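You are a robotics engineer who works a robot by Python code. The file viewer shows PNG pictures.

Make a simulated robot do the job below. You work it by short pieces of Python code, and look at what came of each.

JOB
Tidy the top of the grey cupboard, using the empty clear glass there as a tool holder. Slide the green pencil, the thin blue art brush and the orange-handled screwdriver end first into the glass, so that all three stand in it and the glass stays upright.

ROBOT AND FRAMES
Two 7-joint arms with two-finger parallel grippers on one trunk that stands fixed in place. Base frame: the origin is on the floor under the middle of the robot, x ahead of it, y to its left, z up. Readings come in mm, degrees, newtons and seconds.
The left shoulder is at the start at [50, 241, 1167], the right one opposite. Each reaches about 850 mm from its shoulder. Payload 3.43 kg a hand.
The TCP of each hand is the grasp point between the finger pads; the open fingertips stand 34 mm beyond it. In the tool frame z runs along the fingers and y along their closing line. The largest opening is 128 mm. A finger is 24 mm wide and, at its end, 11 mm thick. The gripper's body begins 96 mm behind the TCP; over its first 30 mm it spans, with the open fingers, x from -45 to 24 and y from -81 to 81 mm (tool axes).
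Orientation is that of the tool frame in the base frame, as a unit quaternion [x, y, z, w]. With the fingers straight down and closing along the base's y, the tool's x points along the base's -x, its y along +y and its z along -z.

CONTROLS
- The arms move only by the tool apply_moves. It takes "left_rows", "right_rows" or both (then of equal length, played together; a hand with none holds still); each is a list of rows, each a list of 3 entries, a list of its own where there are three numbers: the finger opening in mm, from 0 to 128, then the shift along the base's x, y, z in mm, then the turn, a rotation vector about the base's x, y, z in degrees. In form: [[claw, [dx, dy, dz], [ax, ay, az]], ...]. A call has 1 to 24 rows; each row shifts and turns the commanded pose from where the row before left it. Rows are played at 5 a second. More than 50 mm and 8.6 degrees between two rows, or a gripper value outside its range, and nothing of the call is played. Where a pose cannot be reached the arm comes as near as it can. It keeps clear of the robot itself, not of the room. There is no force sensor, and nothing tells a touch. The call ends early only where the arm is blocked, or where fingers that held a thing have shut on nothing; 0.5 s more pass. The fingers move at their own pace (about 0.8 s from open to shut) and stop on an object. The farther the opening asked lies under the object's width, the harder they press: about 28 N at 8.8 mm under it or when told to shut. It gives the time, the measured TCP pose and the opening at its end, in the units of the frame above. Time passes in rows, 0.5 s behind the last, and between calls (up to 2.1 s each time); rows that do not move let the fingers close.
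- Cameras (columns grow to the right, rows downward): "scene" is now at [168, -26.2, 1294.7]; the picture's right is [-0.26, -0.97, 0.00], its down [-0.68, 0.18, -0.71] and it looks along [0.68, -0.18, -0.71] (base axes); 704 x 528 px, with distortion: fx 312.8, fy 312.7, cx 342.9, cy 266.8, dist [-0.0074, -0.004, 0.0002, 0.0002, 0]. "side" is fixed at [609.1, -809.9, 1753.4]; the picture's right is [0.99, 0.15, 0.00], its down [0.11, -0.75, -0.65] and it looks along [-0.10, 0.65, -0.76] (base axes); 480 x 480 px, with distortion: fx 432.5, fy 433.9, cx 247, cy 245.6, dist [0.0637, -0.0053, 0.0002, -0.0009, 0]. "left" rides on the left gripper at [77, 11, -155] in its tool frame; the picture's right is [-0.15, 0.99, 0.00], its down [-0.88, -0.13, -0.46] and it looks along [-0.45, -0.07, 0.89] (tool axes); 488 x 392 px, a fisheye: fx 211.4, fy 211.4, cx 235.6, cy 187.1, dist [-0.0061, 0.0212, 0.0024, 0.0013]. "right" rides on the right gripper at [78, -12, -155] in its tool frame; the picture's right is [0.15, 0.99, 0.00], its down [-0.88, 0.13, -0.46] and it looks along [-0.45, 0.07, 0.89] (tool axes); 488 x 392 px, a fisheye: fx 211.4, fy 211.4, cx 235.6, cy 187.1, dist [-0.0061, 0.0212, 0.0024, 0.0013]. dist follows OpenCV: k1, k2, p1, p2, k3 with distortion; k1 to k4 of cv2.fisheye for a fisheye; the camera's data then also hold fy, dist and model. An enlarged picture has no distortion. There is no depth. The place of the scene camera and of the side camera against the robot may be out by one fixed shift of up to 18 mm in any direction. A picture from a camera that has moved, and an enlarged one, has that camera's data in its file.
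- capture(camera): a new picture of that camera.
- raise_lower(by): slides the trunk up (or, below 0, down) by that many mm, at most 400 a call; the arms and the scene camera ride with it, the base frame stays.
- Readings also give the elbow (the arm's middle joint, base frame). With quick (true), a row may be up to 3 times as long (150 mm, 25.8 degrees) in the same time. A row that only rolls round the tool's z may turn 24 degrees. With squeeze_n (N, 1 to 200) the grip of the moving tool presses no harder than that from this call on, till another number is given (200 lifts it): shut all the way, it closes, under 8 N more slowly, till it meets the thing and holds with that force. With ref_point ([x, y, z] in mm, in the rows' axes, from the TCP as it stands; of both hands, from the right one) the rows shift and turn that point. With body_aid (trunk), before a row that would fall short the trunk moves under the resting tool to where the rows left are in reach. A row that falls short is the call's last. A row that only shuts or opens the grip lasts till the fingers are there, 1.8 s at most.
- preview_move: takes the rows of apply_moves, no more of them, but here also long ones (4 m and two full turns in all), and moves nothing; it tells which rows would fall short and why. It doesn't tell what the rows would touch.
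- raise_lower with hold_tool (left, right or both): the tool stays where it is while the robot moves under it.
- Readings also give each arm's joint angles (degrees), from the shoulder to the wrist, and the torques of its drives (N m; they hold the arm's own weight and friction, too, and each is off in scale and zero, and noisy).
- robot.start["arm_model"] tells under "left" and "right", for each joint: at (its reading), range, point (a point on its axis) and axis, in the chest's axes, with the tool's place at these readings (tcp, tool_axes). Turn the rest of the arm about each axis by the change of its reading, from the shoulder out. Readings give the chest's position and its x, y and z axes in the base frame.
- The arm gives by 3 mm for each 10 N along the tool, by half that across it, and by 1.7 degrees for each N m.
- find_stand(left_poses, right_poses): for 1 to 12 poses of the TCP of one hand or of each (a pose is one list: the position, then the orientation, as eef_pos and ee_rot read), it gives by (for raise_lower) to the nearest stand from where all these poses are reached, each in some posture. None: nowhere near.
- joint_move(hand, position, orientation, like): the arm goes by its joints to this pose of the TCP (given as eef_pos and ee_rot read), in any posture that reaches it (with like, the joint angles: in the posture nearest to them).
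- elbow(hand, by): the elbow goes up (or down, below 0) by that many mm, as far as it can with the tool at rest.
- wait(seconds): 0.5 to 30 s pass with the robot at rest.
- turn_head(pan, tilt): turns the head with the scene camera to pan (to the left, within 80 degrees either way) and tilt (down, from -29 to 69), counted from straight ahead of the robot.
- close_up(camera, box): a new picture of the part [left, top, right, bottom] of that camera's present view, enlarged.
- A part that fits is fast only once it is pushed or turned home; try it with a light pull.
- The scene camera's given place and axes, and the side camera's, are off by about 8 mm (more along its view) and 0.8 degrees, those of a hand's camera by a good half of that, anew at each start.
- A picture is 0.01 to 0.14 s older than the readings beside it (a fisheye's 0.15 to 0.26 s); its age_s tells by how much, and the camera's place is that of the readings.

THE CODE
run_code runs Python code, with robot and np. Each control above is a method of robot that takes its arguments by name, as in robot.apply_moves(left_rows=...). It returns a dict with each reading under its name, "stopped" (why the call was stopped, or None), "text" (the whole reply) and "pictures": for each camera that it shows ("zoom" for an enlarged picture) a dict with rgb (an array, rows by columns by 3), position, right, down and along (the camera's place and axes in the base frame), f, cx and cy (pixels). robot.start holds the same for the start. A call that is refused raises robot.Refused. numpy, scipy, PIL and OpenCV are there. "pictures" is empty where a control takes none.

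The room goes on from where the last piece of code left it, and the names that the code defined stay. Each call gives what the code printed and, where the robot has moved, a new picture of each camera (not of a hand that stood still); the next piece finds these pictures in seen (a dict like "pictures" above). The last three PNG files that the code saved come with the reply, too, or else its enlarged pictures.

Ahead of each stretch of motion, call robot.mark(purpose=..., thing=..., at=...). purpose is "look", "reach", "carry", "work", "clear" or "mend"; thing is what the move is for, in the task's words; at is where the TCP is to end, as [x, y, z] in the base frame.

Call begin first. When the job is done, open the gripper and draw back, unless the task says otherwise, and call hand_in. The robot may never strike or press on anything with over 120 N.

Request:
begin()

```text
The code runs in /workdir/runs/start0.
time_s: 0.0
left_eef_pos: [371.4, 30.9, 1254.6]
left_ee_rot: [-0.001, 1.0, -0.001, 0.0]
left_grip_width: 128.1
left_joint angles: [126.6, 12.1, -77.1, 76.9, -56.5, 115.2, -103.2]
left_joint torques: [12.55, 2.52, 4.97, -2.06, 0.05, 0.09, 0.16]
left_elbow: [296.1, 288.2, 1355.3]
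right_eef_pos: [349.7, -266.9, 1201.4]
right_ee_rot: [0.001, 1.0, -0.001, 0.001]
right_grip_width: 128.1
right_joint angles: [-15.1, 133.7, 46.0, 104.6, -42.8, 98.1, -137.8]
right_joint torques: [9.77, 3.69, 3.75, -5.68, -0.05, 0.04, -0.06]
right_elbow: [121.1, -457.4, 1382.8]
trunk travel left (down, up): [-338.0, 63.0]
chest position: [-0.1, 0.3, 1167.1]
chest axes: [[1.0, 0.0, 0.0], [0.0, 1.0, 0.0], [0.0, 0.0, 1.0]]
head pan, tilt: [-15.0, 45.0]
at 0 s; pictures: scene, right, left, side
```

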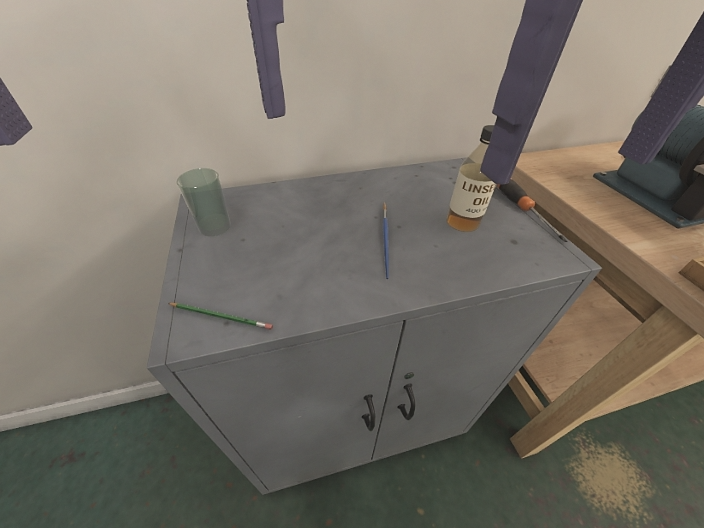

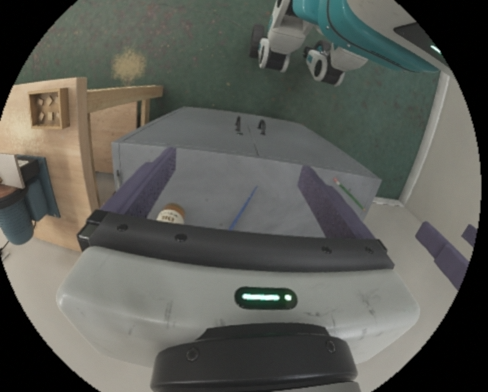

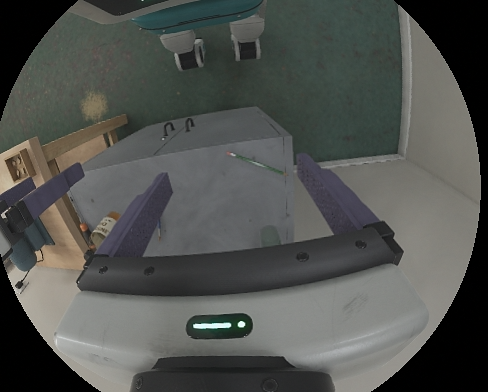

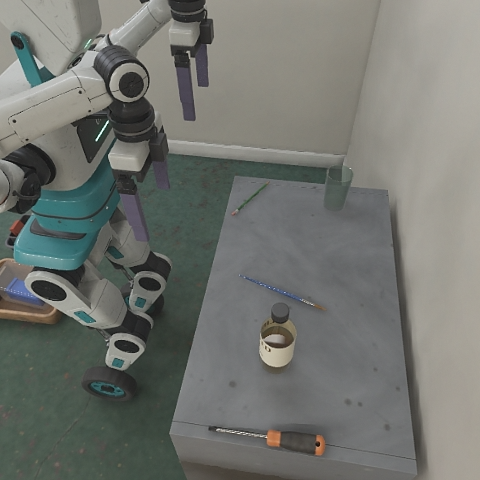

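```python
import numpy as np, cv2
from PIL import Image
st=robot.start
print(st.keys())
for k,v in st['pictures'].items():
    print(k,{a:(b if a!='rgb' else b.shape) for a,b in v.items()})
print(st['arm_model'])
Z={}
Z['sg']=robot.close_up(camera='scene',box=[150,150,270,250])['pictures']['zoom']
Z['dg']=robot.close_up(camera='side',box=[300,150,380,230])['pictures']['zoom']
print({a:(b if a!='rgb' else b.shape) for a,b in Z['sg'].items()})
```

```text
dict_keys(['stopped', 'text', 'time_s', 'left_eef_pos', 'left_ee_rot', 'left_grip_width', 'left_joint angles', 'left_joint torques', 'left_elbow', 'right_eef_pos', 'right_ee_rot', 'right_grip_width', 'right_joint angles', 'right_joint torques', 'right_elbow', 'trunk travel left (down, up)', 'chest position', 'chest axes', 'head pan, tilt', 'pictures', 'arm_model'])
scene {'position': array([ 168. ,  -26.2, 1294.7]), 'right': array([-0.2581, -0.9661,  0.    ]), 'down': array([-0.683 ,  0.1825, -0.7072]), 'along': array([ 0.6833, -0.1825, -0.707 ]), 'f': 312.8, 'cx': 342.9, 'cy': 266.8, 'fy': 312.7, 'dist': array([-0.0074, -0.004 ,  0.0002,  0.0002,  0.    ]), 'model': 'radial', 'age_s': 0.1, 'rgb': (528, 704, 3)}
right {'position': array([ 270.7, -278.3, 1356.4]), 'right': array([-0.1442,  0.9895,  0.0012]), 'down': array([0.8808, 0.1278, 0.456 ]), 'along': array([ 0.4511,  0.0668, -0.89  ]), 'f': 211.4, 'cx': 235.6, 'cy': 187.1, 'fy': 211.4, 'dist': array([-0.0061,  0.0212,  0.0024,  0.0013]), 'model': 'fisheye', 'age_s': 0.193, 'rgb': (392, 488, 3)}
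left {'position': array([ 292.2,   42.3, 1411.3]), 'right': array([ 0.1455,  0.9894, -0.0013]), 'down': array([ 0.8805, -0.1289,  0.456 ]), 'along': array([ 0.451 , -0.0675, -0.89  ]), 'f': 211.4, 'cx': 235.6, 'cy': 187.1, 'fy': 211.4, 'dist': array([-0.0061,  0.0212,  0.0024,  0.0013]), 'model': 'fisheye', 'age_s': 0.175, 'rgb': (392, 488, 3)}
side {'position': array([ 609.1, -809.9, 1753.4]), 'right': array([0.9891, 0.1472, 0.    ]), 'down': array([ 0.1115, -0.7489, -0.6532]), 'along': array([-0.0962,  0.6461, -0.7572]), 'f': 432.5, 'cx': 247.0, 'cy': 245.6, 'fy': 433.9, 'dist': array([ 0.0637, -0.0053,  0.0002, -0.0009,  0.    ]), 'model': 'radial', 'age_s': 0.117, 'rgb': (480, 480, 3)}
{'left': {'at': [126.59, 12.12, -77.06, 76.89, -56.49, 115.16, -103.22], 'range': [[-66.0, 170.0], [-23.0, 147.0], [-147.0, 147.0], [2.0, 144.0], [-164.0, 164.0], [-115.0, 115.0], [-172.0, 172.0]], 'point': [[50.0, 176.7, 0.0], [50.0, 241.1, 0.0], [123.0, 260.7, 54.2], [294.0, 287.2, 186.7], [329.1, 211.1, 237.6], [371.6, 31.4, 324.5], [371.6, 31.4, 269.5]], 'axis': [[0.0, -1.0, 0.0], [-0.5961, 0.0, 0.8029], [-0.785, -0.2099, -0.5828], [0.6187, -0.2189, -0.7545], [-0.2081, 0.8804, -0.426], [0.9732, 0.2299, -0.0004], [0.0001, 0.001, 1.0]], 'slides': [False, False, False, False, False, False, False], 'tcp': [371.5, 31.2, 88.5], 'tool_axes': [[-1.0, -0.0012, 0.0001], [-0.0012, 1.0, -0.001], [-0.0001, -0.001, -1.0]]}, 'right': {'at': [-15.12, 133.74, 45.97, 104.64, -42.79, 98.07, -137.84], 'range': [[-66.0, 170.0], [-23.0, 147.0], [-147.0, 147.0], [2.0, 144.0], [-164.0, 164.0], [-115.0, 115.0], [-172.0, 172.0]], 'point': [[50.0, -176.8, 0.0], [50.0, -241.2, 0.0], [66.8, -308.3, 62.1], [122.1, -455.2, 213.3], [200.2, -402.9, 241.4], [350.0, -267.6, 270.1], [350.1, -267.6, 215.1]], 'axis': [[0.0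, -1.0, 0.0], [-0.9654, 0.0, 0.2609], [0.1804, -0.7225, 0.6674], [-0.5631, 0.4805, 0.6724], [0.7347, 0.6636, 0.141], [-0.6703, 0.7421, -0.0003], [0.0007, 0.0002, -1.0]], 'slides': [False, False, False, False, False, False, False], 'tcp': [350.2, -267.5, 34.1], 'tool_axes': [[-1.0, 0.0012, -0.0007], [0.0012, 1.0, 0.0002], [0.0007, 0.0002, -1.0]]}}
{'position': array([ 168. ,  -26.2, 1294.7]), 'right': array([-0.2581, -0.9661,  0.    ]), 'down': array([-0.683 ,  0.1825, -0.7072]), 'along': array([ 0.6833, -0.1825, -0.707 ]), 'f': 1630.3, 'cx': 1047.5, 'cy': 612.5, 'age_s': 0.1, 'rgb': (525, 704, 3)}
at 0 s; pictures: 002_zoom.png, 003_zoom.png
```

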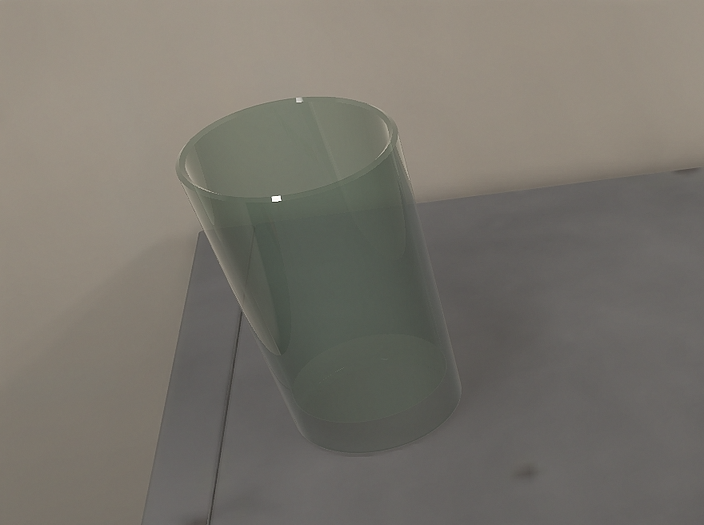

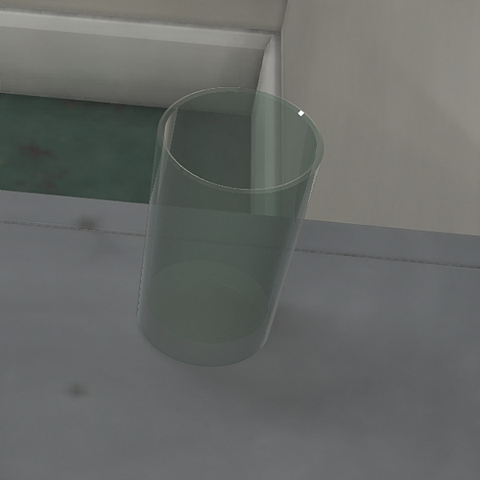

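```python
Z['sp']=robot.close_up(camera='scene',box=[140,275,290,385])['pictures']['zoom']
Z['dp']=robot.close_up(camera='side',box=[210,160,290,240])['pictures']['zoom']
Z['lp']=robot.close_up(camera='left',box=[210,120,310,200])['pictures']['zoom']
```

```text
at 0 s; pictures: 004_zoom.png, 005_zoom.png, 006_zoom.png
```

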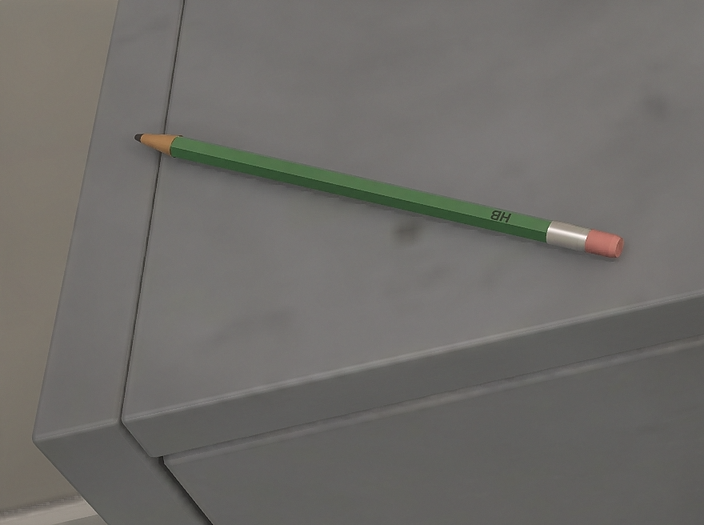

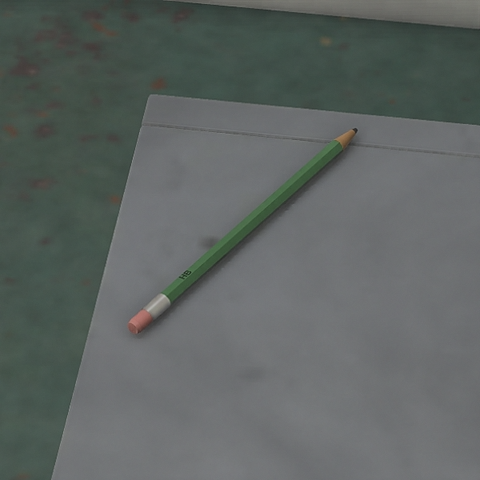

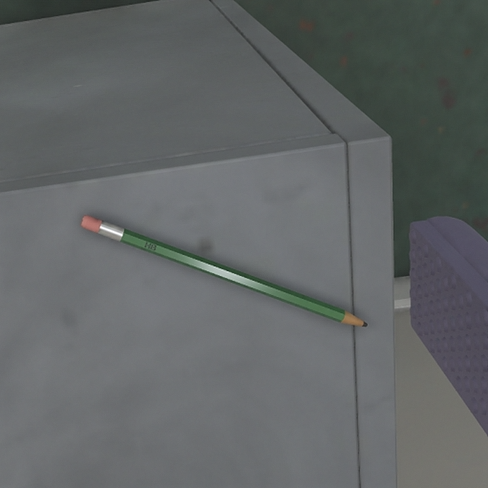

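```python
Z['sb']=robot.close_up(camera='scene',box=[325,193,450,287])['pictures']['zoom']
Z['db']=robot.close_up(camera='side',box=[230,245,335,350])['pictures']['zoom']
Z['rb']=robot.close_up(camera='right',box=[195,160,295,240])['pictures']['zoom']
```

```text
at 0 s; pictures: 007_zoom.png, 008_zoom.png, 009_zoom.png
```

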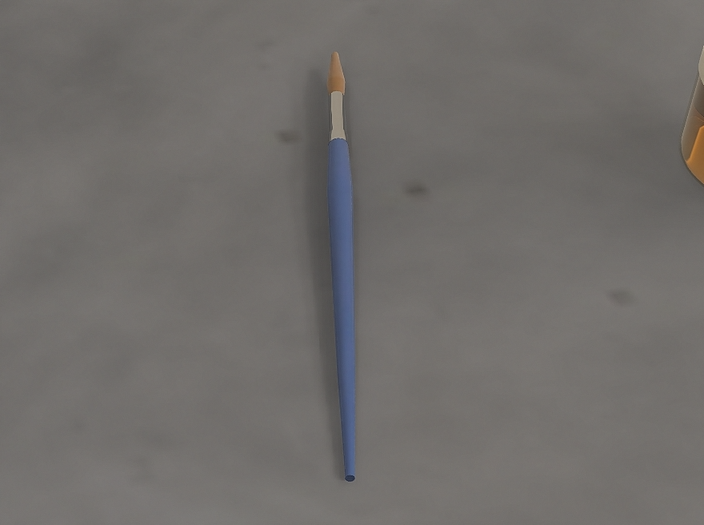

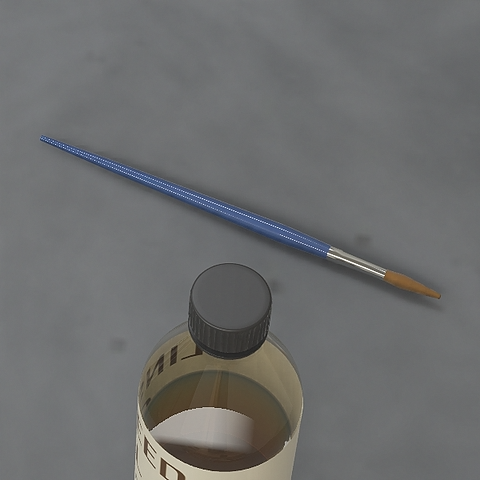

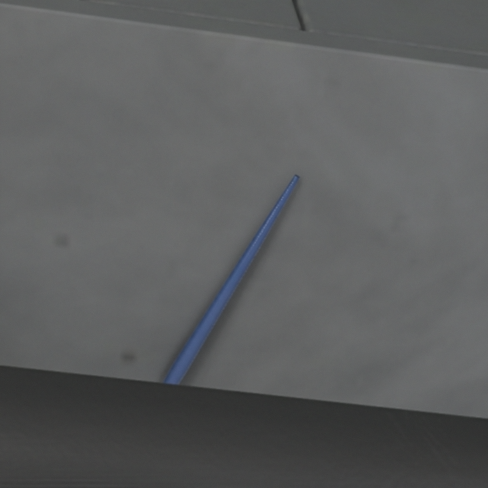

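```python
Z['ss']=robot.close_up(camera='scene',box=[430,115,630,290])['pictures']['zoom']
Z['ds']=robot.close_up(camera='side',box=[165,300,345,480])['pictures']['zoom']
Z['ls']=robot.close_up(camera='left',box=[50,175,170,270])['pictures']['zoom']
```

```text
at 0 s; pictures: 010_zoom.png, 011_zoom.png, 012_zoom.png
```

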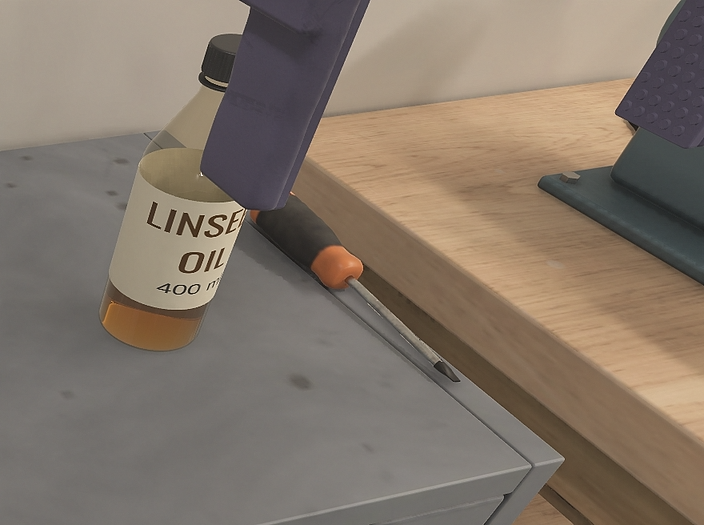

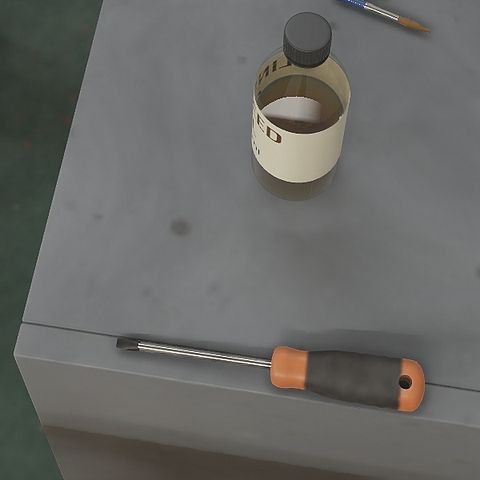

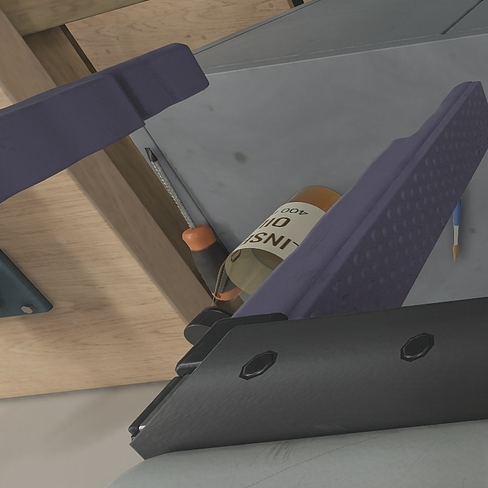

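```python
from scipy.spatial.transform import Rotation as Rot
from scipy.optimize import least_squares
np.set_printoptions(precision=1,suppress=True,linewidth=160)
def Rc(p): 
    M=np.array([p['right'],p['down'],p['along']],float).T
    u,s,vt=np.linalg.svd(M); return u@vt
def nrm(p,uv):
    uv=np.array(uv,float)
    K=np.array([[p['f'],0,p['cx']],[0,p.get('fy',p['f']),p['cy']],[0,0,1]])
    if p.get('model')=='fisheye':
        x=cv2.fisheye.undistortPoints(uv.reshape(1,1,2),K,np.array(p['dist'],float)).ravel()
    elif p.get('model')=='radial':
        x=cv2.undistortPoints(uv.reshape(1,1,2),K,np.array(p['dist'],float)).ravel()
    else:
        x=np.array([(uv[0]-p['cx'])/p['f'],(uv[1]-p['cy'])/p['f']])
    d=np.array([x[0],x[1],1.]); return d/np.linalg.norm(d)
def ray(p,uv): return np.array(p['position'],float), Rc(p)@nrm(p,uv)
def tri(obs):
    A=np.zeros((3,3));b=np.zeros(3);rs=[ray(p,uv) for p,uv in obs]
    for o,d in rs:
        P=np.eye(3)-np.outer(d,d);A+=P;b+=P@o
    x=np.linalg.solve(A,b)
    return x,np.array([np.linalg.norm(np.cross(x-o,d)) for o,d in rs])
def onz(p,uv,z):
    o,d=ray(p,uv);return o+d*(z-o[2])/d[2]
def proj(p,X):
    X=np.atleast_2d(np.array(X,float)); c=(X-np.array(p['position']))@Rc(p)
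    K=np.array([[p['f'],0,p['cx']],[0,p.get('fy',p['f']),p['cy']],[0,0,1]])
    if p.get('model')=='fisheye':
        return cv2.fisheye.projectPoints(c.reshape(-1,1,3),np.zeros(3),np.zeros(3),K,np.array(p['dist'],float))[0].reshape(-1,2)
    d=np.array(p['dist'],float) if p.get('model')=='radial' else np.zeros(5)
    return cv2.projectPoints(c.reshape(-1,1,3),np.zeros(3),np.zeros(3),K,d)[0].reshape(-1,2)
OBS={
'ptip':[('sp',(135,137)),('dp',(357,129)),('lp',(367,325))],
'pend':[('sp',(621,247)),('dp',(132,327)),('lp',(83,221))],
'pfer':[('sp',(548,232)),('dp',(166,298)),('lp',(123,235))],
'cornFL':[('sp',(34,440)),('dp',(149,96)),('lp',(391,137))],
'spot1':[('sp',(406,232)),('dp',(208,242)),('lp',(205,246))],
'bend':[('sb',(350,478)),('db',(40,138)),('rb',(297,177))],
'btip':[('sb',(336,52)),('db',(441,297)),('ls',(455,263))],
'bfer':[('sb',(338,140)),('db',(329,252)),('ls',(456,225))],
'spot2':[('sb',(415,189)),('db',(275,286)),('rb',(128,357))],
'spot3':[('sb',(621,297)),('db',(117,345)),('rb',(62,241))],
'stip':[('ss',(458,381)),('ds',(117,343)),('ls',(147,149))],
'sneck':[('ss',(351,281)),('ds',(271,363)),('ls',(193,227))],
'spot4':[('ss',(300,382)),('ds',(180,228)),('ls',(240,157))],
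'cornFR':[('ss',(564,458)),('ds',(14,353))],
}
for k,o in OBS.items():
    print(k,*tri([(Z[a],uv) for a,uv in o]), tri([(Z[a],uv) for a,uv in o[:2]])[0])
```

```text
ptip [529.2 152.  917.7] [4.9 4.1 5.9] [530.7 158.8 913.7]
pend [444.7   3.  918.5] [4.6 3.  4.6] [444.8   7.2 914.9]
pfer [456.3  23.7 918.2] [4.9 3.6 5.3] [456.9  28.8 914. ]
cornFL [425.  167.4 914.1] [4.9 2.7 5.2] [425.3 174.1 909.6]
spot1 [469.6  66.6 915.3] [5.  3.1 5.4] [470.2  72.2 911. ]
bend [ 493.3 -190.4  909.2] [0.8 4.7 5.4] [ 494.8 -188.7  910.9]
btip [ 705.7 -264.8  919.7] [6.  4.  5.4] [ 706.6 -261.3  915.4]
bfer [ 649.7 -245.3  919.3] [4.8 3.4 4.9] [ 650.7 -242.1  915.6]
spot2 [ 623.  -263.3  906.2] [1.4 6.2 6.5] [ 625.1 -262.2  908.7]
spot3 [ 549.8 -307.6  907.1] [1.  4.8 4.8] [ 551.6 -306.8  908.7]
stip [ 496.2 -551.2  917.5] [6.  2.9 5.6] [ 495.3 -549.1  912.5]
sneck [ 602.6 -552.   923.7] [6.8 5.3 6.2] [ 603.2 -549.6  918.2]
spot4 [ 524.9 -460.1  912.1] [5.4 3.2 5.4] [ 525.  -457.5  907.4]
cornFR [ 424.6 -564.4  907.3] [2. 2.] [ 424.6 -564.4  907.3]
at 0 s; pictures: none, as the robot has not moved
```

```python
Z['lf1']=robot.close_up(camera='left',box=[120,160,200,240])['pictures']['zoom']
Z['lf2']=robot.close_up(camera='left',box=[280,140,360,220])['pictures']['zoom']
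Z['dfl']=robot.close_up(camera='side',box=[150,40,240,130])['pictures']['zoom']
```

```text
at 0 s; pictures: 013_zoom.png, 014_zoom.png, 015_zoom.png
```

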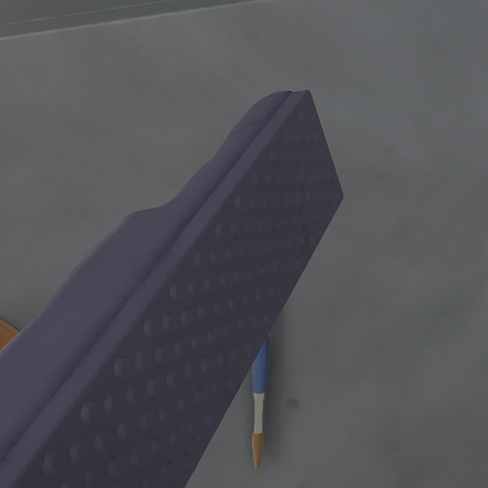

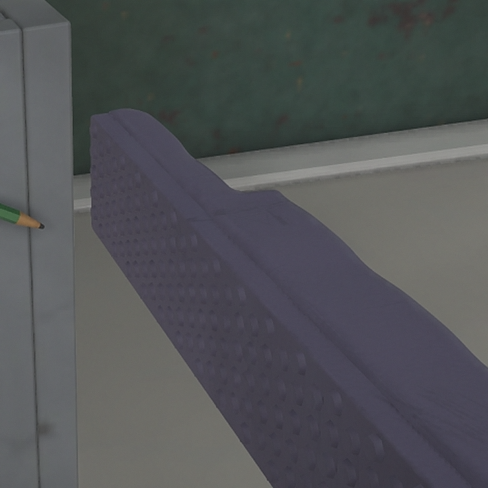

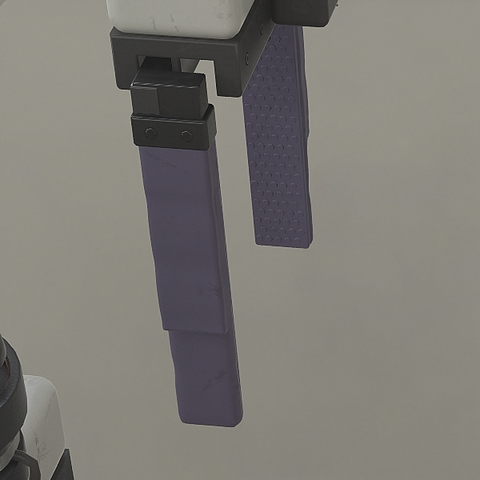

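```python
Z['rf1']=robot.close_up(camera='right',box=[120,135,200,215])['pictures']['zoom']
Z['rf2']=robot.close_up(camera='right',box=[280,150,360,230])['pictures']['zoom']
Z['dfr']=robot.close_up(camera='side',box=[100,150,200,250])['pictures']['zoom']
```

```text
at 0 s; pictures: 016_zoom.png, 017_zoom.png, 018_zoom.png
```

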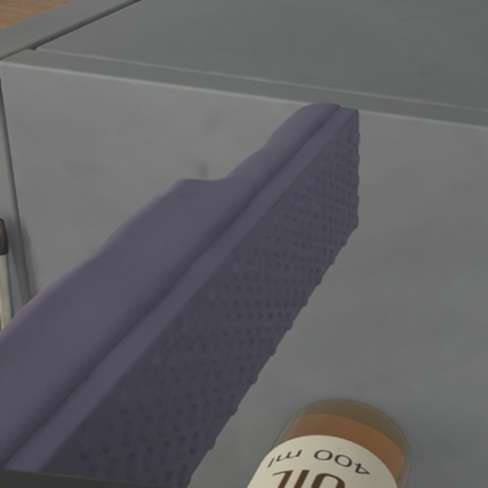

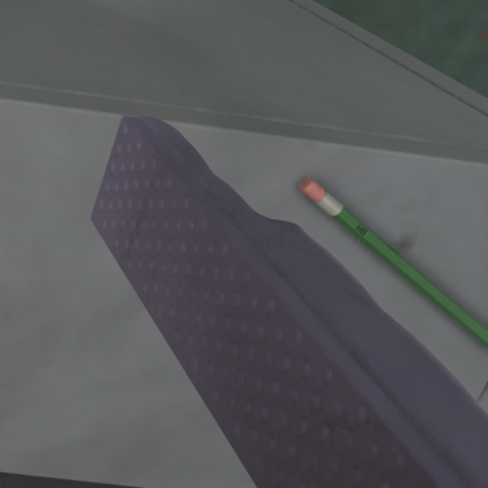

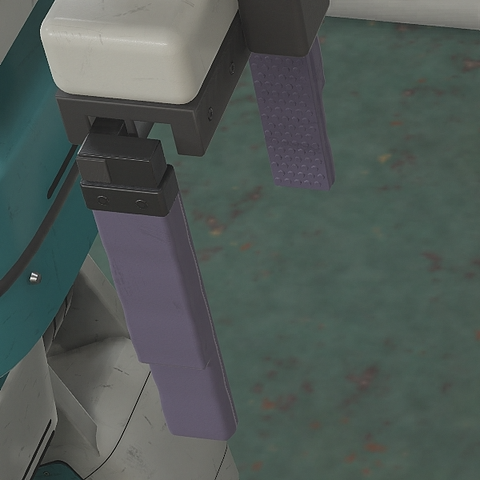

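```python
Z['sf1']=robot.close_up(camera='scene',box=[190,10,350,130])['pictures']['zoom']
Z['sf2']=robot.close_up(camera='scene',box=[0,65,120,155])['pictures']['zoom']
Z['sf3']=robot.close_up(camera='scene',box=[470,50,700,210])['pictures']['zoom']
```

```text
at 0 s; pictures: 019_zoom.png, 020_zoom.png, 021_zoom.png
```

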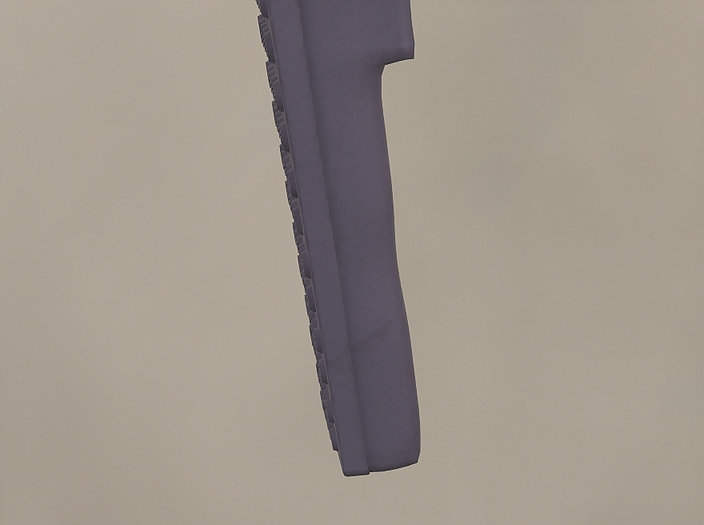

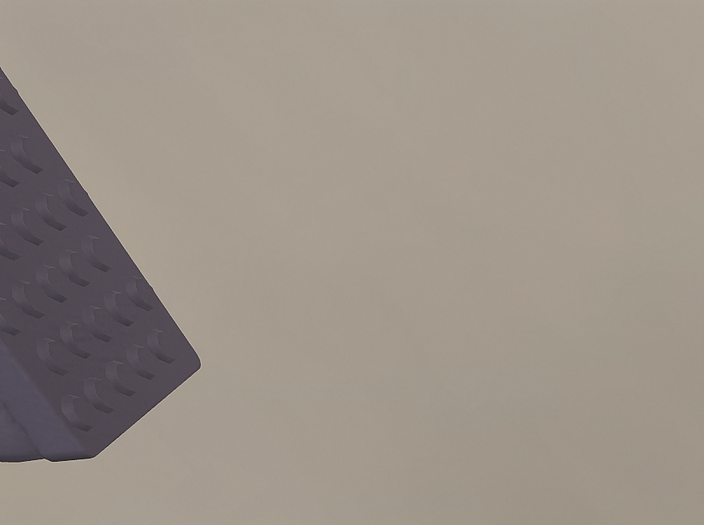

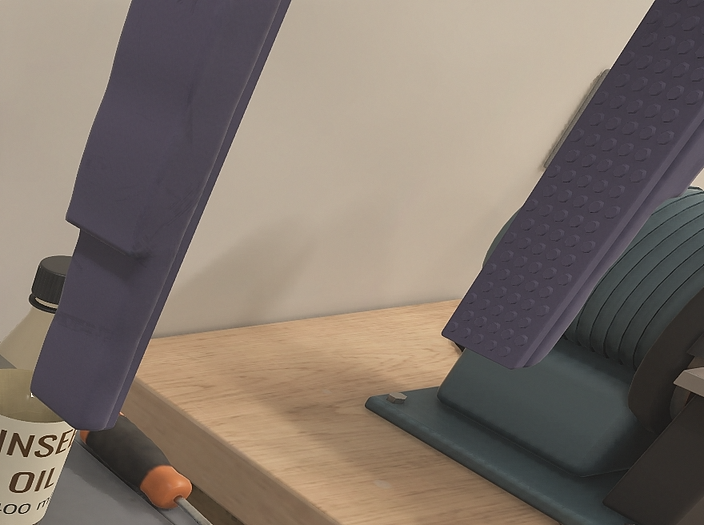

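```python
def pose(r,h): return np.array(r[h+'_eef_pos'],float), Rot.from_quat(r[h+'_ee_rot'])
CAM={'s':'scene','d':'side','l':'left','r':'right'}
for k,p in Z.items():
    p['cam']=CAM[k[0]]; p['st']=st
OBS['pend'].append(('rf2',(303,184)));OBS['pfer'].append(('rf2',(338,211)));OBS['spot1'].append(('rf2',(406,242)))
OBS['cornFR'].append(('rf1',(0,63)));OBS['spot2'].append(('lf1',(293,404)))
OBS['btip'].append(('lf1',(257,468)));OBS['bfer'].append(('lf1',(259,393)))
FO=[('lf1','left',1,-1,(308,91)),('lf1','left',-1,-1,(343,197)),('lf2','left',1,1,(91,117)),('lf2','left',-1,1,(92,227)),
('rf1','right',1,-1,(358,110)),('rf1','right',-1,-1,(358,225)),('rf2','right',1,1,(123,117)),('rf2','right',-1,1,(91,218)),
('dfl','left',1,1,(256,244)),('dfl','left',-1,1,(308,248)),('dfr','right',1,1,(276,186)),('dfr','right',-1,1,(329,190)),
('sf1','left',1,-1,(344,475)),('sf2','left',1,1,(95,458)),('sf2','left',-1,1,(202,366)),('sf3','right',-1,-1,(442,335)),('sf3','right',1,-1,(511,368))]
cams=['scene','side','left','right']
COR={c:np.zeros(6) for c in cams}
def cor(p,C=None):
    C=COR if C is None else C
    c=C[p['cam']];R=Rc(p);q=dict(p);R2=R@Rot.from_rotvec(np.radians(c[3:])).as_matrix()
    q['position']=np.array(p['position'])+R@c[:3];q['right'],q['down'],q['along']=R2.T
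    return q
def BA(verbose=True):
    global COR,PTS,ZT
    names=list(OBS)
    X0=np.concatenate([np.zeros(24),[11,910]]+[tri([(Z[a],uv) for a,uv in OBS[n]])[0] for n in names])
    RC={a:Rc(p) for a,p in Z.items()}
    NO={n:[(a,nrm(Z[a],uv)) for a,uv in OBS[n]] for n in names}
    NF=[nrm(Z[f[0]],f[4]) for f in FO]
    def res(x):
        C={c:x[6*i:6*i+6] for i,c in enumerate(cams)};w,zt=x[24:26];P=x[26:].reshape(-1,3);r=[]
        dR={c:Rot.from_rotvec(np.radians(C[c][3:])).as_matrix() for c in cams}
        def e(a,d,X,smm):
            p=Z[a];c=C[p['cam']];o=p['position']+RC[a]@c[:3];v=(RC[a]@dR[p['cam']]).T@(X-o);L=np.linalg.norm(v)
            s=np.hypot(np.hypot(1.5/p['f'],smm/L),p.get('sang',0))
            return (v/L-d)/s
        for n,X in zip(names,P):
            for a,d in NO[n]: r+=list(e(a,d,X,0.5))
            if n.startswith('spot'): r.append((X[2]-zt)/0.3)
            if n.startswith('corn'): r.append((X[2]-zt+0.5)/1.0)
        for (a,h,sx,sy,uv),d in zip(FO,NF):
            s=Z[a]['st'];t,R=pose(s,h);X=t+R.apply([sx*w,sy*s[h+'_grip_width']/2,34])
            r+=list(e(a,d,X,0.4 if Z[a]['cam']==h else 0.8))
        for c in cams:
            sp,sa=(12,0.8) if c in('scene','side') else (4,0.5)
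            r+=list(C[c][:3]/sp)+list(C[c][3:]/sa)
        r.append((w-11.5)/1)
        return np.array(r)
    s=least_squares(res,X0,loss='soft_l1',f_scale=2)
    x=s.x;COR={c:x[6*i:6*i+6] for i,c in enumerate(cams)};PTS=dict(zip(names,x[26:].reshape(-1,3)));ZT=x[25]
    cov=np.linalg.inv(s.jac.T@s.jac)
    if verbose:
        print('rms',np.sqrt(np.mean(s.fun**2)),'max',np.abs(s.fun).max(),'w',x[24],'zt',ZT,'+-',np.sqrt(cov[25,25]))
        for c in cams: print(c,np.round(COR[c],2).tolist())
        for n in names: print(n,PTS[n])
BA()
```

```text
rms 3.388307298793793 max 37.636001426540275 w 11.432736378747512 zt 900.3782692784241 +- 2.024412562068494
scene [1.88, 6.49, 5.37, 0.41, -0.0, -0.21]
side [-4.04, 10.21, 1.68, -0.04, 0.2, 0.04]
left [2.11, -1.8, 2.07, 0.31, 0.41, 0.21]
right [-5.33, 5.01, -6.04, 0.05, 0.27, 0.22]
ptip [532.5 155.9 903.5]
pend [446.8   3.7 904.2]
pfer [458.4  25.1 904. ]
cornFL [426.9 171.6 899.3]
spot1 [472.1  68.9 900.4]
bend [ 497.2 -193.7  902. ]
btip [ 708.8 -266.5  907.9]
bfer [ 652.9 -247.1  907.9]
spot2 [ 628.4 -267.1  900.4]
spot3 [ 554.2 -312.6  900.4]
stip [ 497.5 -555.6  906.4]
sneck [ 605.  -556.   912.7]
spot4 [ 527.  -463.9  900.4]
cornFR [ 427.1 -567.1  899.6]
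at 0 s; pictures: none, as the robot has not moved
```

```python
def resid(th=0):
    for n in OBS:
        for a,uv in OBS[n]:
            e=proj(cor(Z[a]),PTS[n])[0]-uv
            if np.linalg.norm(e)>th: print(n,a,e)
    for a,h,sx,sy,uv in FO:
        s=Z[a]['st'];t,R=pose(s,h);X=t+R.apply([sx*11.4,sy*s[h+'_grip_width']/2,34])
        e=proj(cor(Z[a]),X)[0]-uv
        if np.linalg.norm(e)>th: print(a,h,sx,sy,e, 'raw',proj(Z[a],X)[0]-uv)
resid(2)
```

```text
pend rf2 [2.1 0.3]
btip lf1 [0.8 2.1]
spot2 sb [-2.1 -0.5]
spot2 rb [2.8 1.7]
spot2 lf1 [-76. -48.]
sneck ds [-2.   0.9]
cornFR ss [-7.   2.2]
cornFR ds [ 2.6 -5. ]
cornFR rf1 [-42.  -6.]
rf1 right 1 -1 [2.9 1.5] raw [-29.8  20.9]
rf2 right 1 1 [-3.3  0.1] raw [-14.5  23. ]
rf2 right -1 1 [-2.9  0. ] raw [-14.7  24.7]
dfr right 1 1 [-1.8 -1. ] raw [-3.  25.7]
sf1 left 1 -1 [-6.1  0.5] raw [13.7 55.8]
sf2 left 1 1 [-7.  -1.7] raw [67.2 83.6]
sf2 left -1 1 [-3.9 -2.3] raw [59.1 76.7]
sf3 right -1 -1 [ 2.5 -2.1] raw [-6.2 15.7]
sf3 right 1 -1 [ 4.  -0.4] raw [-6.6 18.2]
at 0 s; pictures: none, as the robot has not moved
```

```python
OBS['spot2']=[o for o in OBS['spot2'] if o[0]!='lf1']
OBS['spot5']=[('lf1',(293,404)),('sb',(288,136))]
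OBS['cornFR']=OBS['cornFR'][:2]
OBS['spot6']=[('sg',(526,472)),('dg',(77,390))]
BA();resid(2)
rim={'sg':[(176,170),(190,141),(230,114),(280,99),(320,96),(360,102),(390,117),(399,134),(385,160),(340,186),(276,202),(230,201),(195,192)],
     'dg':[(157,130),(170,105),(200,90),(235,87),(275,96),(305,114),(324,148),(312,175),(285,189),(250,193),(210,186),(175,165)]}
base={'sg':[(305,437),(325,451),(360,456),(400,448),(440,427),(459,405)],'dg':[(139,330),(155,350),(180,362),(210,366),(240,361),(260,349)]}
def fitc(obs,x0,zfix=None):
    def r(x):
        z=x[3] if zfix is None else zfix
        return [np.linalg.norm(onz(cor(Z[a]),uv,z)[:2]-x[:2])-x[2] for a in obs for uv in obs[a]]
    s=least_squares(r,x0);return s.x,np.abs(s.fun).max()
print(fitc(rim,[690,110,36,1020]));print(fitc(base,[690,110,30],ZT))
for n,a,uv,z in [('sd butt','ds',(424,387),ZT+16),('sd handle top','ds',(350,351),ZT+16),('sd handle bot','ds',(346,402),ZT+16),('neck top','ds',(290,347),ZT+14),('neck bot','ds',(286,388),ZT+14),('grey start','ds',(306,370),ZT+15),('grey end','ds',(400,384),ZT+16)]:
    print(n,onz(cor(Z[a]),uv,z))
S0={k:dict(v,cam=k,st=st) for k,v in st['pictures'].items()}
print('cap',tri([(cor(Z['ds']),(308,31)),(cor(Z['ss']),(232,42))]))
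print('back corners',onz(cor(S0['side']),(388,190),ZT),onz(cor(S0['side']),(417,474),ZT),onz(cor(Z['sg']),(199,233),ZT))
```

```text
rms 0.3205456507035438 max 1.4736457483107817 w 11.400731680979474 zt 900.8020451708849 +- 1.9298660213518886
scene [0.85, 6.4, 5.29, 0.42, 0.15, -0.18]
side [-4.33, 10.64, -0.3, -0.04, 0.21, 0.1]
left [2.16, -2.1, 2.15, 0.22, 0.4, 0.16]
right [-5.89, 4.68, -4.51, 0.0, 0.39, 0.29]
ptip [532.8 155.5 903.6]
pend [447.    3.5 904.4]
pfer [458.6  24.9 904.3]
cornFL [427.1 171.2 899.7]
spot1 [472.3  68.6 900.8]
bend [ 497.1 -194.   902.1]
btip [ 709.2 -267.3  907.8]
bfer [ 653.4 -247.8  907.8]
spot2 [ 627.4 -268.2  900.8]
spot3 [ 553.9 -312.9  900.8]
stip [ 497.3 -556.8  906.6]
sneck [ 605.  -557.3  912.9]
spot4 [ 526.9 -464.9  900.8]
cornFR [ 426.1 -572.2  900.6]
spot5 [ 669.9 -234.5  900.8]
spot6 [665.3  37.7 900.8]
sneck ss [-1.8 -1.2]
sf1 left 1 -1 [-2.4  1.6] raw [13.7 55.8]
sf2 left 1 1 [-4.9 -1. ] raw [67.2 83.6]
sf2 left -1 1 [-2.4 -1.8] raw [59.1 76.7]
sf3 right 1 -1 [2.4 0.6] raw [-6.6 18.2]
(array([ 720.7,   91.2,   35.8, 1009.9]), np.float64(1.3543318849126251))
(array([720.4,  91.1,  30.1]), np.float64(0.906635336273574))
sd butt [ 710.9 -558.3  916.8]
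sd handle top [ 659.4 -541.9  916.8]
sd handle bot [ 659.1 -575.6  916.8]
neck top [ 618.  -544.6  914.8]
neck bot [ 618.1 -571.9  914.8]
grey start [ 630.4 -558.6  915.8]
grey end [ 694.6 -558.7  916.8]
cap (array([ 607.6, -397. , 1091.2]), array([2.1, 2.1]))
back corners [874.7 170.4 900.8] [ 872.4 -573.7  900.8] [869.2 170.3 900.8]
at 0 s; pictures: none, as the robot has not moved
```

```python
from scipy.interpolate import PchipInterpolator, CubicSpline
from scipy.spatial.transform import Slerp
R0=Rot.from_quat([0,1,0,0])
def Rz(a): return Rot.from_euler('z',a,degrees=True)
def Ry(a): return Rot.from_euler('y',a,degrees=True)
def Rx(a): return Rot.from_euler('x',a,degrees=True)
def az(a): return np.array([np.cos(np.radians(a)),np.sin(np.radians(a)),0])
def Rlean(psi,lam): return Rot.from_rotvec(az(psi+90)*np.radians(lam))
def Rpick(yaw,al=0): return Rz(yaw)*Ry(-al)*R0
def Rins(phi,psi,lam,al=0): return Rlean(psi,lam)*Rz(phi)*Ry(-90)*Rpick(0,al)
last=st
def longrows(h,wps):
    p,R=pose(last,h);rows=[]
    for q,S,g in wps:
        rows.append([float(g),(np.array(q)-p).tolist(),np.degrees((S*R.inv()).as_rotvec()).tolist()]);p,R=np.array(q,float),S
    return rows
G=np.array([720.5,91.1,0]);ZF=913;ZR=1010
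def inspose(foot,R,foot_t): return np.array(foot)-R.apply(foot_t)
up=np.array([0,0,1.])
# pencil
d=PTS['ptip']-PTS['pend'];yawp=np.degrees(np.arctan2(d[1],d[0]));gp=PTS['pend']+140*az(yawp);gp[2]=936
Rp=Rpick(yawp);Ri=Rins(25,100,20);ax=Rlean(100,20).apply(up);pi_=inspose(G-18*az(100)+up*ZF,Ri,[140,0,31.5])
print(gp,yawp,pi_)
r=robot.preview_move(left_rows=longrows('left',[(gp+up*50,Rp,40),(gp,Rp,40),(gp+up*80,Rp,40),(pi_+ax*125,Ri,40),(pi_,Ri,40)]));print(r['text'])
d=PTS['btip']-PTS['bend'];yawb=np.degrees(np.arctan2(d[1],d[0]));gb=PTS['bend']+142*az(yawb);gb[2]=936
Rb=Rpick(yawb);Ri=Rins(25,100,20);bi=inspose(G-18*az(100)+up*ZF,Ri,[142,0,30])
gs=np.array([645,-558.5,917]);Rs=Rpick(0,22);gs=gs-Rs.apply([0,0,22]);Rsi=Rins(15,-20,20,22);axs=Rlean(-20,20).apply(up)
ft=Rs.inv().apply(np.array([497,-558.5,917])-gs);si=inspose(G-20*az(-20)+up*ZF,Rsi,ft)
print(gb,yawb,bi,gs,si)
r=robot.preview_move(right_rows=longrows('right',[(gb+up*50,Rb,40),(gb,Rb,40),(gb+up*80,Rb,40),(bi+ax*125,Ri,40),(bi,Ri,40),(bi-Ri.apply([0,0,80]),Ri,40),([520,-400,1170],Rpick(0,50),60),(gs-Rs.apply([0,0,70]),Rs,60),(gs,Rs,60),(gs+[-30,0,100],Rs,60),([560,-400,1220],Rpick(0,60),60),(si+axs*125,Rsi,60),(si,Rsi,60)]));print(r['text'])
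print(r.keys())
```

```text
[515.8 125.4 936. ] 60.546758274965775 [ 686.7  107.7 1047.3]
every row is in reach
[ 631.3 -240.4  936. ] -19.071743715534936 [ 687.9  109.  1049.1] [ 636.8 -558.5  937.4] [ 727.9   76.  1050. ]
right hand would fall short: row 1, 2, 3, 4, 5, 6, 7, 8, 9, 10, 11, 12, 13 (row 1: joint 1, 2 at its end (1 is at the shoulder); short by 84.0 mm and 4.0 degrees; another posture of the arm reaches the last pose; with body_aid the robot looks for a place from which the rows are in reach)
dict_keys(['stopped', 'text', 'right hand would fall short', 'pictures'])
at 0 s; pictures: scene, side
```

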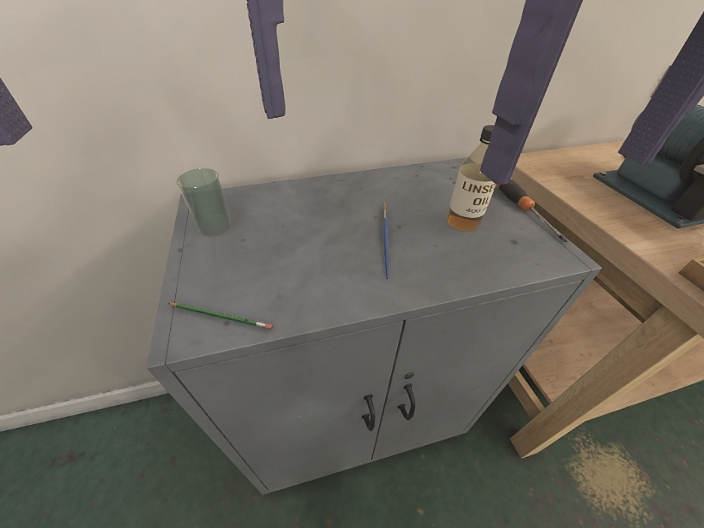

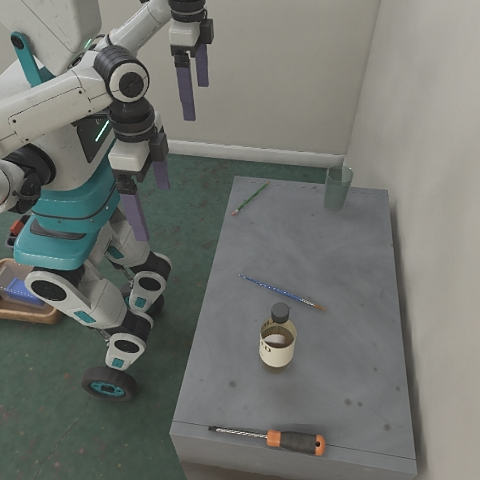

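```python
AM=st['arm_model'];CH=np.array([0,0,1167.1])
def fk(h,q,ch=None,full=False):
    m=AM[h];R=np.eye(3);t=np.zeros(3);pts=[];ch=CH if ch is None else ch
    for i in range(7):
        p=np.array(m['point'][i]);a=np.array(m['axis'][i]);a=a/np.linalg.norm(a)
        pts.append(R@p+t+ch)
        Ri=cv2.Rodrigues(a*np.radians(q[i]-m['at'][i]))[0]
        t=t+R@(p-Ri@p);R=R@Ri
    P=R@np.array(m['tcp'])+t+ch;T=R@np.array(m['tool_axes']).T
    return (P,T,np.array(pts)) if full else (P,T)
def ik(h,P,R,q0,w=0.02,ch=None):
    lim=np.array(AM[h]['range']);M=R.as_matrix();q0=np.clip(q0,lim[:,0]+.01,lim[:,1]-.01)
    def r(q):
        p,T=fk(h,q,ch);return np.r_[p-P,200*cv2.Rodrigues(T@M.T)[0].ravel(),w*(q-q0)]
    s=least_squares(r,q0,bounds=(lim[:,0],lim[:,1]),diff_step=1e-4);return s.x,np.linalg.norm(s.fun[:6])
rng=np.random.default_rng(0);lim=np.array(AM['right']['range'])
for nm,P,R in [('brush pre',gb+up*50,Rb),('brush ins',bi,Ri),('sd',gs,Rs),('sd ins',si,Rsi)]:
    print(nm);out=[]
    for i in range(30):
        q,e=ik('right',P,R,rng.uniform(lim[:,0],lim[:,1]),w=0.005)
        if e<1: out.append(np.r_[q,fk('right',q,full=True)[2][3]])
    for o in sorted(out,key=lambda o:o[2]): print(o)
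```

```text
brush pre
[  99.9   20.  -102.8   41.9  -76.9   90.7 -140.   344.2 -329.2 1213.7]
[  94.6   20.5  -87.8   41.9  -89.9   95.8 -139.4  346.3 -331.1 1191.8]
[  87.9   19.2  -68.3   41.9 -107.2  102.3 -140.4  348.9 -325.5 1163.7]
[  81.8   15.5  -47.9   41.8   53.3 -108.7   36.1  351.5 -309.7 1137. ]
[  81.    14.8  -45.    41.8   50.5 -109.5   35.5  351.8 -306.7 1133.6]
[  79.5   13.2  -38.9   41.9 -135.8  111.2 -146.1  352.4 -299.7 1126.8]
[  78.8   12.3  -35.8   41.8   40.9 -111.9   33.   352.7 -295.8 1123.8]
[  78.5   11.9  -34.5   41.9 -140.5  112.3 -147.4  352.8 -294.2 1122.5]
[  77.1    9.5  -26.7   41.8   31.  -113.9   30.   353.4 -283.4 1115.8]
[  76.2   -7.6   20.7   41.9  -24.3 -115.    10.5  353.7 -207.  1111.7]
[  77.2   -9.9   27.3   41.9  148.2  113.9 -171.9  353.3 -197.  1116.3]
[  98.3  -20.5   98.2   41.9  -99.1  -92.3   -2.   344.7 -151.3 1207. ]
[ 112.5  -11.6  147.    41.9 -144.5  -77.9    6.9  338.9 -189.4 1268.9]
brush ins
[  90.     5.2 -108.5   76.6   -5.5  -47.3   90.4  360.4 -250.5 1160.9]
[  89.5    5.4 -107.6   76.6   -5.7  -47.2   89.6  360.3 -251.4 1158.1]
[  79.1    7.2  -92.8   76.6   -8.9  -45.9   74.8  354.2 -260.6 1107.3]
[  76.4    7.3  -89.    76.6   -9.6  -45.4   71.   351.4 -260.8 1094.5]
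[  62.8    4.7  -69.5   76.6  -12.8  -42.6   50.8  329.2 -248.  1031.2]
[  36.6  -20.5  -23.4   76.7  -12.2  -33.5   -9.8  236.3 -125.2  947.3]
[  35.8  -22.5  -20.9   76.7  -11.6  -33.   -13.8  230.9 -116.   947.8]
[  35.6  -23.   -20.3   76.7  -11.4  -32.9  -14.7  229.6 -113.7  948. ]
sd
[ 106.8   44.1 -146.6   37.1  -37.3   54.9  157.3  275.2 -449.  1217.7]
[  95.    50.1 -107.    37.1  -71.7   63.4  164.3  263.  -466.9 1179.7]
[  93.1   50.4 -101.8   37.1  -75.6   64.6  164.7  262.4 -467.8 1174.5]
[  77.9   48.8  -59.4   37.1 -106.2   74.9  164.5  264.4 -463.1 1131.4]
[  74.5   47.2  -48.6   37.1 -114.3   77.6  163.5  267.1 -458.4 1120.7]
[  69.2   42.2  -25.8   37.1 -132.6   83.   159.9  276.5 -443.  1100.4]
[  68.    39.8  -17.3   37.1   39.9  -84.8  -22.   281.4 -435.2 1094.3]
[  67.    35.    -1.7   37.1   25.3  -87.5  -26.3  291.9 -418.5 1086.1]
[  67.1   32.7    5.1   37.1   18.5  -88.4  -28.5  297.  -410.3 1084.2]
[  67.1   31.9    7.6   37.1 -164.    88.7  150.7  298.9 -407.2 1083.7]
[  71.    23.1   35.    37.1  -12.9  -88.9  -39.1  320.8 -373.2 1091.5]
[  76.    18.3   53.4   37.1  147.3   86.3  134.6  333.5 -353.8 1108.5]
[  87.9   14.2   87.8   37.1  110.8   76.5  126.6  345.4 -336.8 1157.3]
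[  94.8   15.1  106.6   37.1   90.8   69.7  125.2  343.7 -340.4 1186.3]
[ 101.4   18.2  126.3   37.1   68.7   62.5  126.7  335.9 -353.6 1213. ]
sd ins
[  97.6   -9.  -134.9   63.4   -0.9  -59.5  148.3  353.2 -179.1 1193.4]
[  87.9   -2.  -115.9   63.4  -13.2  -58.   134.   358.6 -212.4 1146.8]
[  69.2    1.3  -84.    63.4  148.3   50.4  -68.3  340.9 -228.4 1058.8]
[  61.6   -0.4  -70.9   63.4  141.4   45.8  -77.2  325.5 -220.1 1025.3]
[  55.4   -3.2  -59.9   63.4  135.9   41.2  -84.8  309.7 -206.5 1000.2]
[  53.4   -4.5  -56.1   63.4  -46.   -39.4   92.5  303.8 -200.5  992.7]
[  44.   -13.5  -36.    63.4  -54.7  -29.1   77.4  269.2 -157.6  963.5]
[  39.9  -20.3  -24.    63.4  121.6   22.3 -113.   248.6 -125.9  957.9]
[  38.8  -22.8  -20.1   63.4  121.    19.9 -116.9  242.1 -114.9  958.2]
[  38.7  -23.   -19.7   63.4  -59.   -19.7   62.6  241.5 -113.9  958.3]
[  38.7  -23.   -19.7   63.4  -59.   -19.7   62.6  241.5 -113.9  958.3]
[  38.7  -23.   -19.7   63.4  -59.   -19.7   62.6  241.5 -113.9  958.3]
[  38.7  -23.   -19.7   63.4  -59.   -19.7   62.6  241.5 -113.9  958.3]
at 0 s; pictures: none, as the robot has not moved
```

```python
from scipy.spatial.transform import RotationSpline
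CMD={h:pose(st,h)+(128.,) for h in('left','right')}
def plan(h,wps,v=40,w=7.5,start=None,ease=True,nmin=2):
    p0,R_0,g0=CMD[h] if start is None else start
    P=np.array([p0]+[np.array(x[0],float) for x in wps]);Rs_=Rot.concatenate([R_0]+[x[1] for x in wps]);g=np.array([g0]+[x[2] for x in wps],float)
    seg=[max(np.linalg.norm(P[i+1]-P[i])/v,np.degrees((Rs_[i+1]*Rs_[i].inv()).magnitude())/w,0.3) for i in range(len(wps))]
    T=np.r_[0,np.cumsum(seg)]
    fp=PchipInterpolator(T,P);fg=PchipInterpolator(T,g)
    Rm=Rs_.mean();fr=PchipInterpolator(T,(Rs_*Rm.inv()).as_rotvec())
    tt=np.linspace(0,T[-1],600);pp=fp(tt);rr=Rot.from_rotvec(fr(tt))*Rm
    ds=np.maximum(np.maximum(np.linalg.norm(np.diff(pp,axis=0),axis=1)/v,np.degrees((rr[1:]*rr[:-1].inv()).magnitude())/w),1e-6)
    s=np.r_[0,np.cumsum(ds)]
    n=nmin
    while True:
        k=np.ones(n)
        if ease:
            k=np.minimum(k,np.minimum((np.arange(n)+1)/2.0,(n-np.arange(n))/2.6))
        if k.sum()>=s[-1]: break
        n+=1
    t=np.interp(np.cumsum(k)/k.sum()*s[-1],s,tt)
    return [(fp(x),Rot.from_rotvec(fr(x))*Rm,float(np.clip(fg(x),0,128))) for x in t]
def torows(h,path,start=None):
    p,R,_=CMD[h] if start is None else start;rows=[]
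    for q,S,g in path:
        rows.append([round(g,1),(q-p).tolist(),np.degrees((S*R.inv()).as_rotvec()).tolist()]);p,R=q,S
    return rows
def report(r,hs):
    print('stopped',r['stopped'],'t',r.get('time_s'),[ (k,r[k]) for k in r if 'short' in k])
    for h in hs:
        p,R=pose(r,h);print(h,p,'err',p-CMD[h][0],np.degrees((R*CMD[h][1].inv()).as_rotvec()),'grip',r[h+'_grip_width'],'q',r[h+'_joint angles'],'elb',r[h+'_elbow'],'chest',r['chest position'])
def play(paths,**kw):
    global last
    n=max(len(p) for p in paths.values());paths={h:p+[p[-1]]*(n-len(p)) for h,p in paths.items()}
    for i in range(0,n,24):
        a={h+'_rows':torows(h,p[i:i+24]) for h,p in paths.items()}
        last=robot.apply_moves(**a,**kw)
        for h,p in paths.items(): CMD[h]=p[i:i+24][-1]
        report(last,paths)
        if last['stopped'] or any(np.linalg.norm(pose(last,h)[0]-CMD[h][0])>8 for h in paths): print(last['text']);return False
    return True
def zoom(name,cam,box):
    p=robot.close_up(camera=cam,box=[int(round(b)) for b in box])['pictures']['zoom'];p['cam']=cam;p['st']=last;Z[name]=p;return p
def zoomat(name,cam,X,half):
    p=robot.capture(camera=cam)['pictures'][cam];p['cam']=cam;u=proj(cor(p),X)[0];H,W=p['rgb'].shape[:2]
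    hx,hy=half,half*(0.75 if cam=='scene' else 1)
    u=np.clip(u,[hx,hy],[W-hx,H-hy]);return zoom(name,cam,[u[0]-hx,u[1]-hy,u[0]+hx,u[1]+hy])
path=plan('left',[(gp+[-15,-10,120],Rpick(yawp-6),55),(gp+up*35,Rp,40)])
print(len(path),robot.preview_move(left_rows=torows('left',path))['text'])
robot.mark(purpose='reach',thing='green pencil',at=gp.tolist())
play({'left':path})
zoomat('lp2','left',gp-up*20,105)
zoomat('lp3','left',gp-up*18,42)
```

```text
12 every row is in reach
stopped None t 3.1 []
left [513.7 125.1 972.4] err [-2.1 -0.3  1.4] [-0.  -0.  -0.1] grip 39.1 q [110.0, 24.6, -112.5, 84.1, -70.1, 78.8, -65.6] elb [326.4, 352.8, 1258.6] chest [-0.1, 0.3, 1167.5]
at 4 s; pictures: scene, left, side, 028_zoom.png, 030_zoom.png
```

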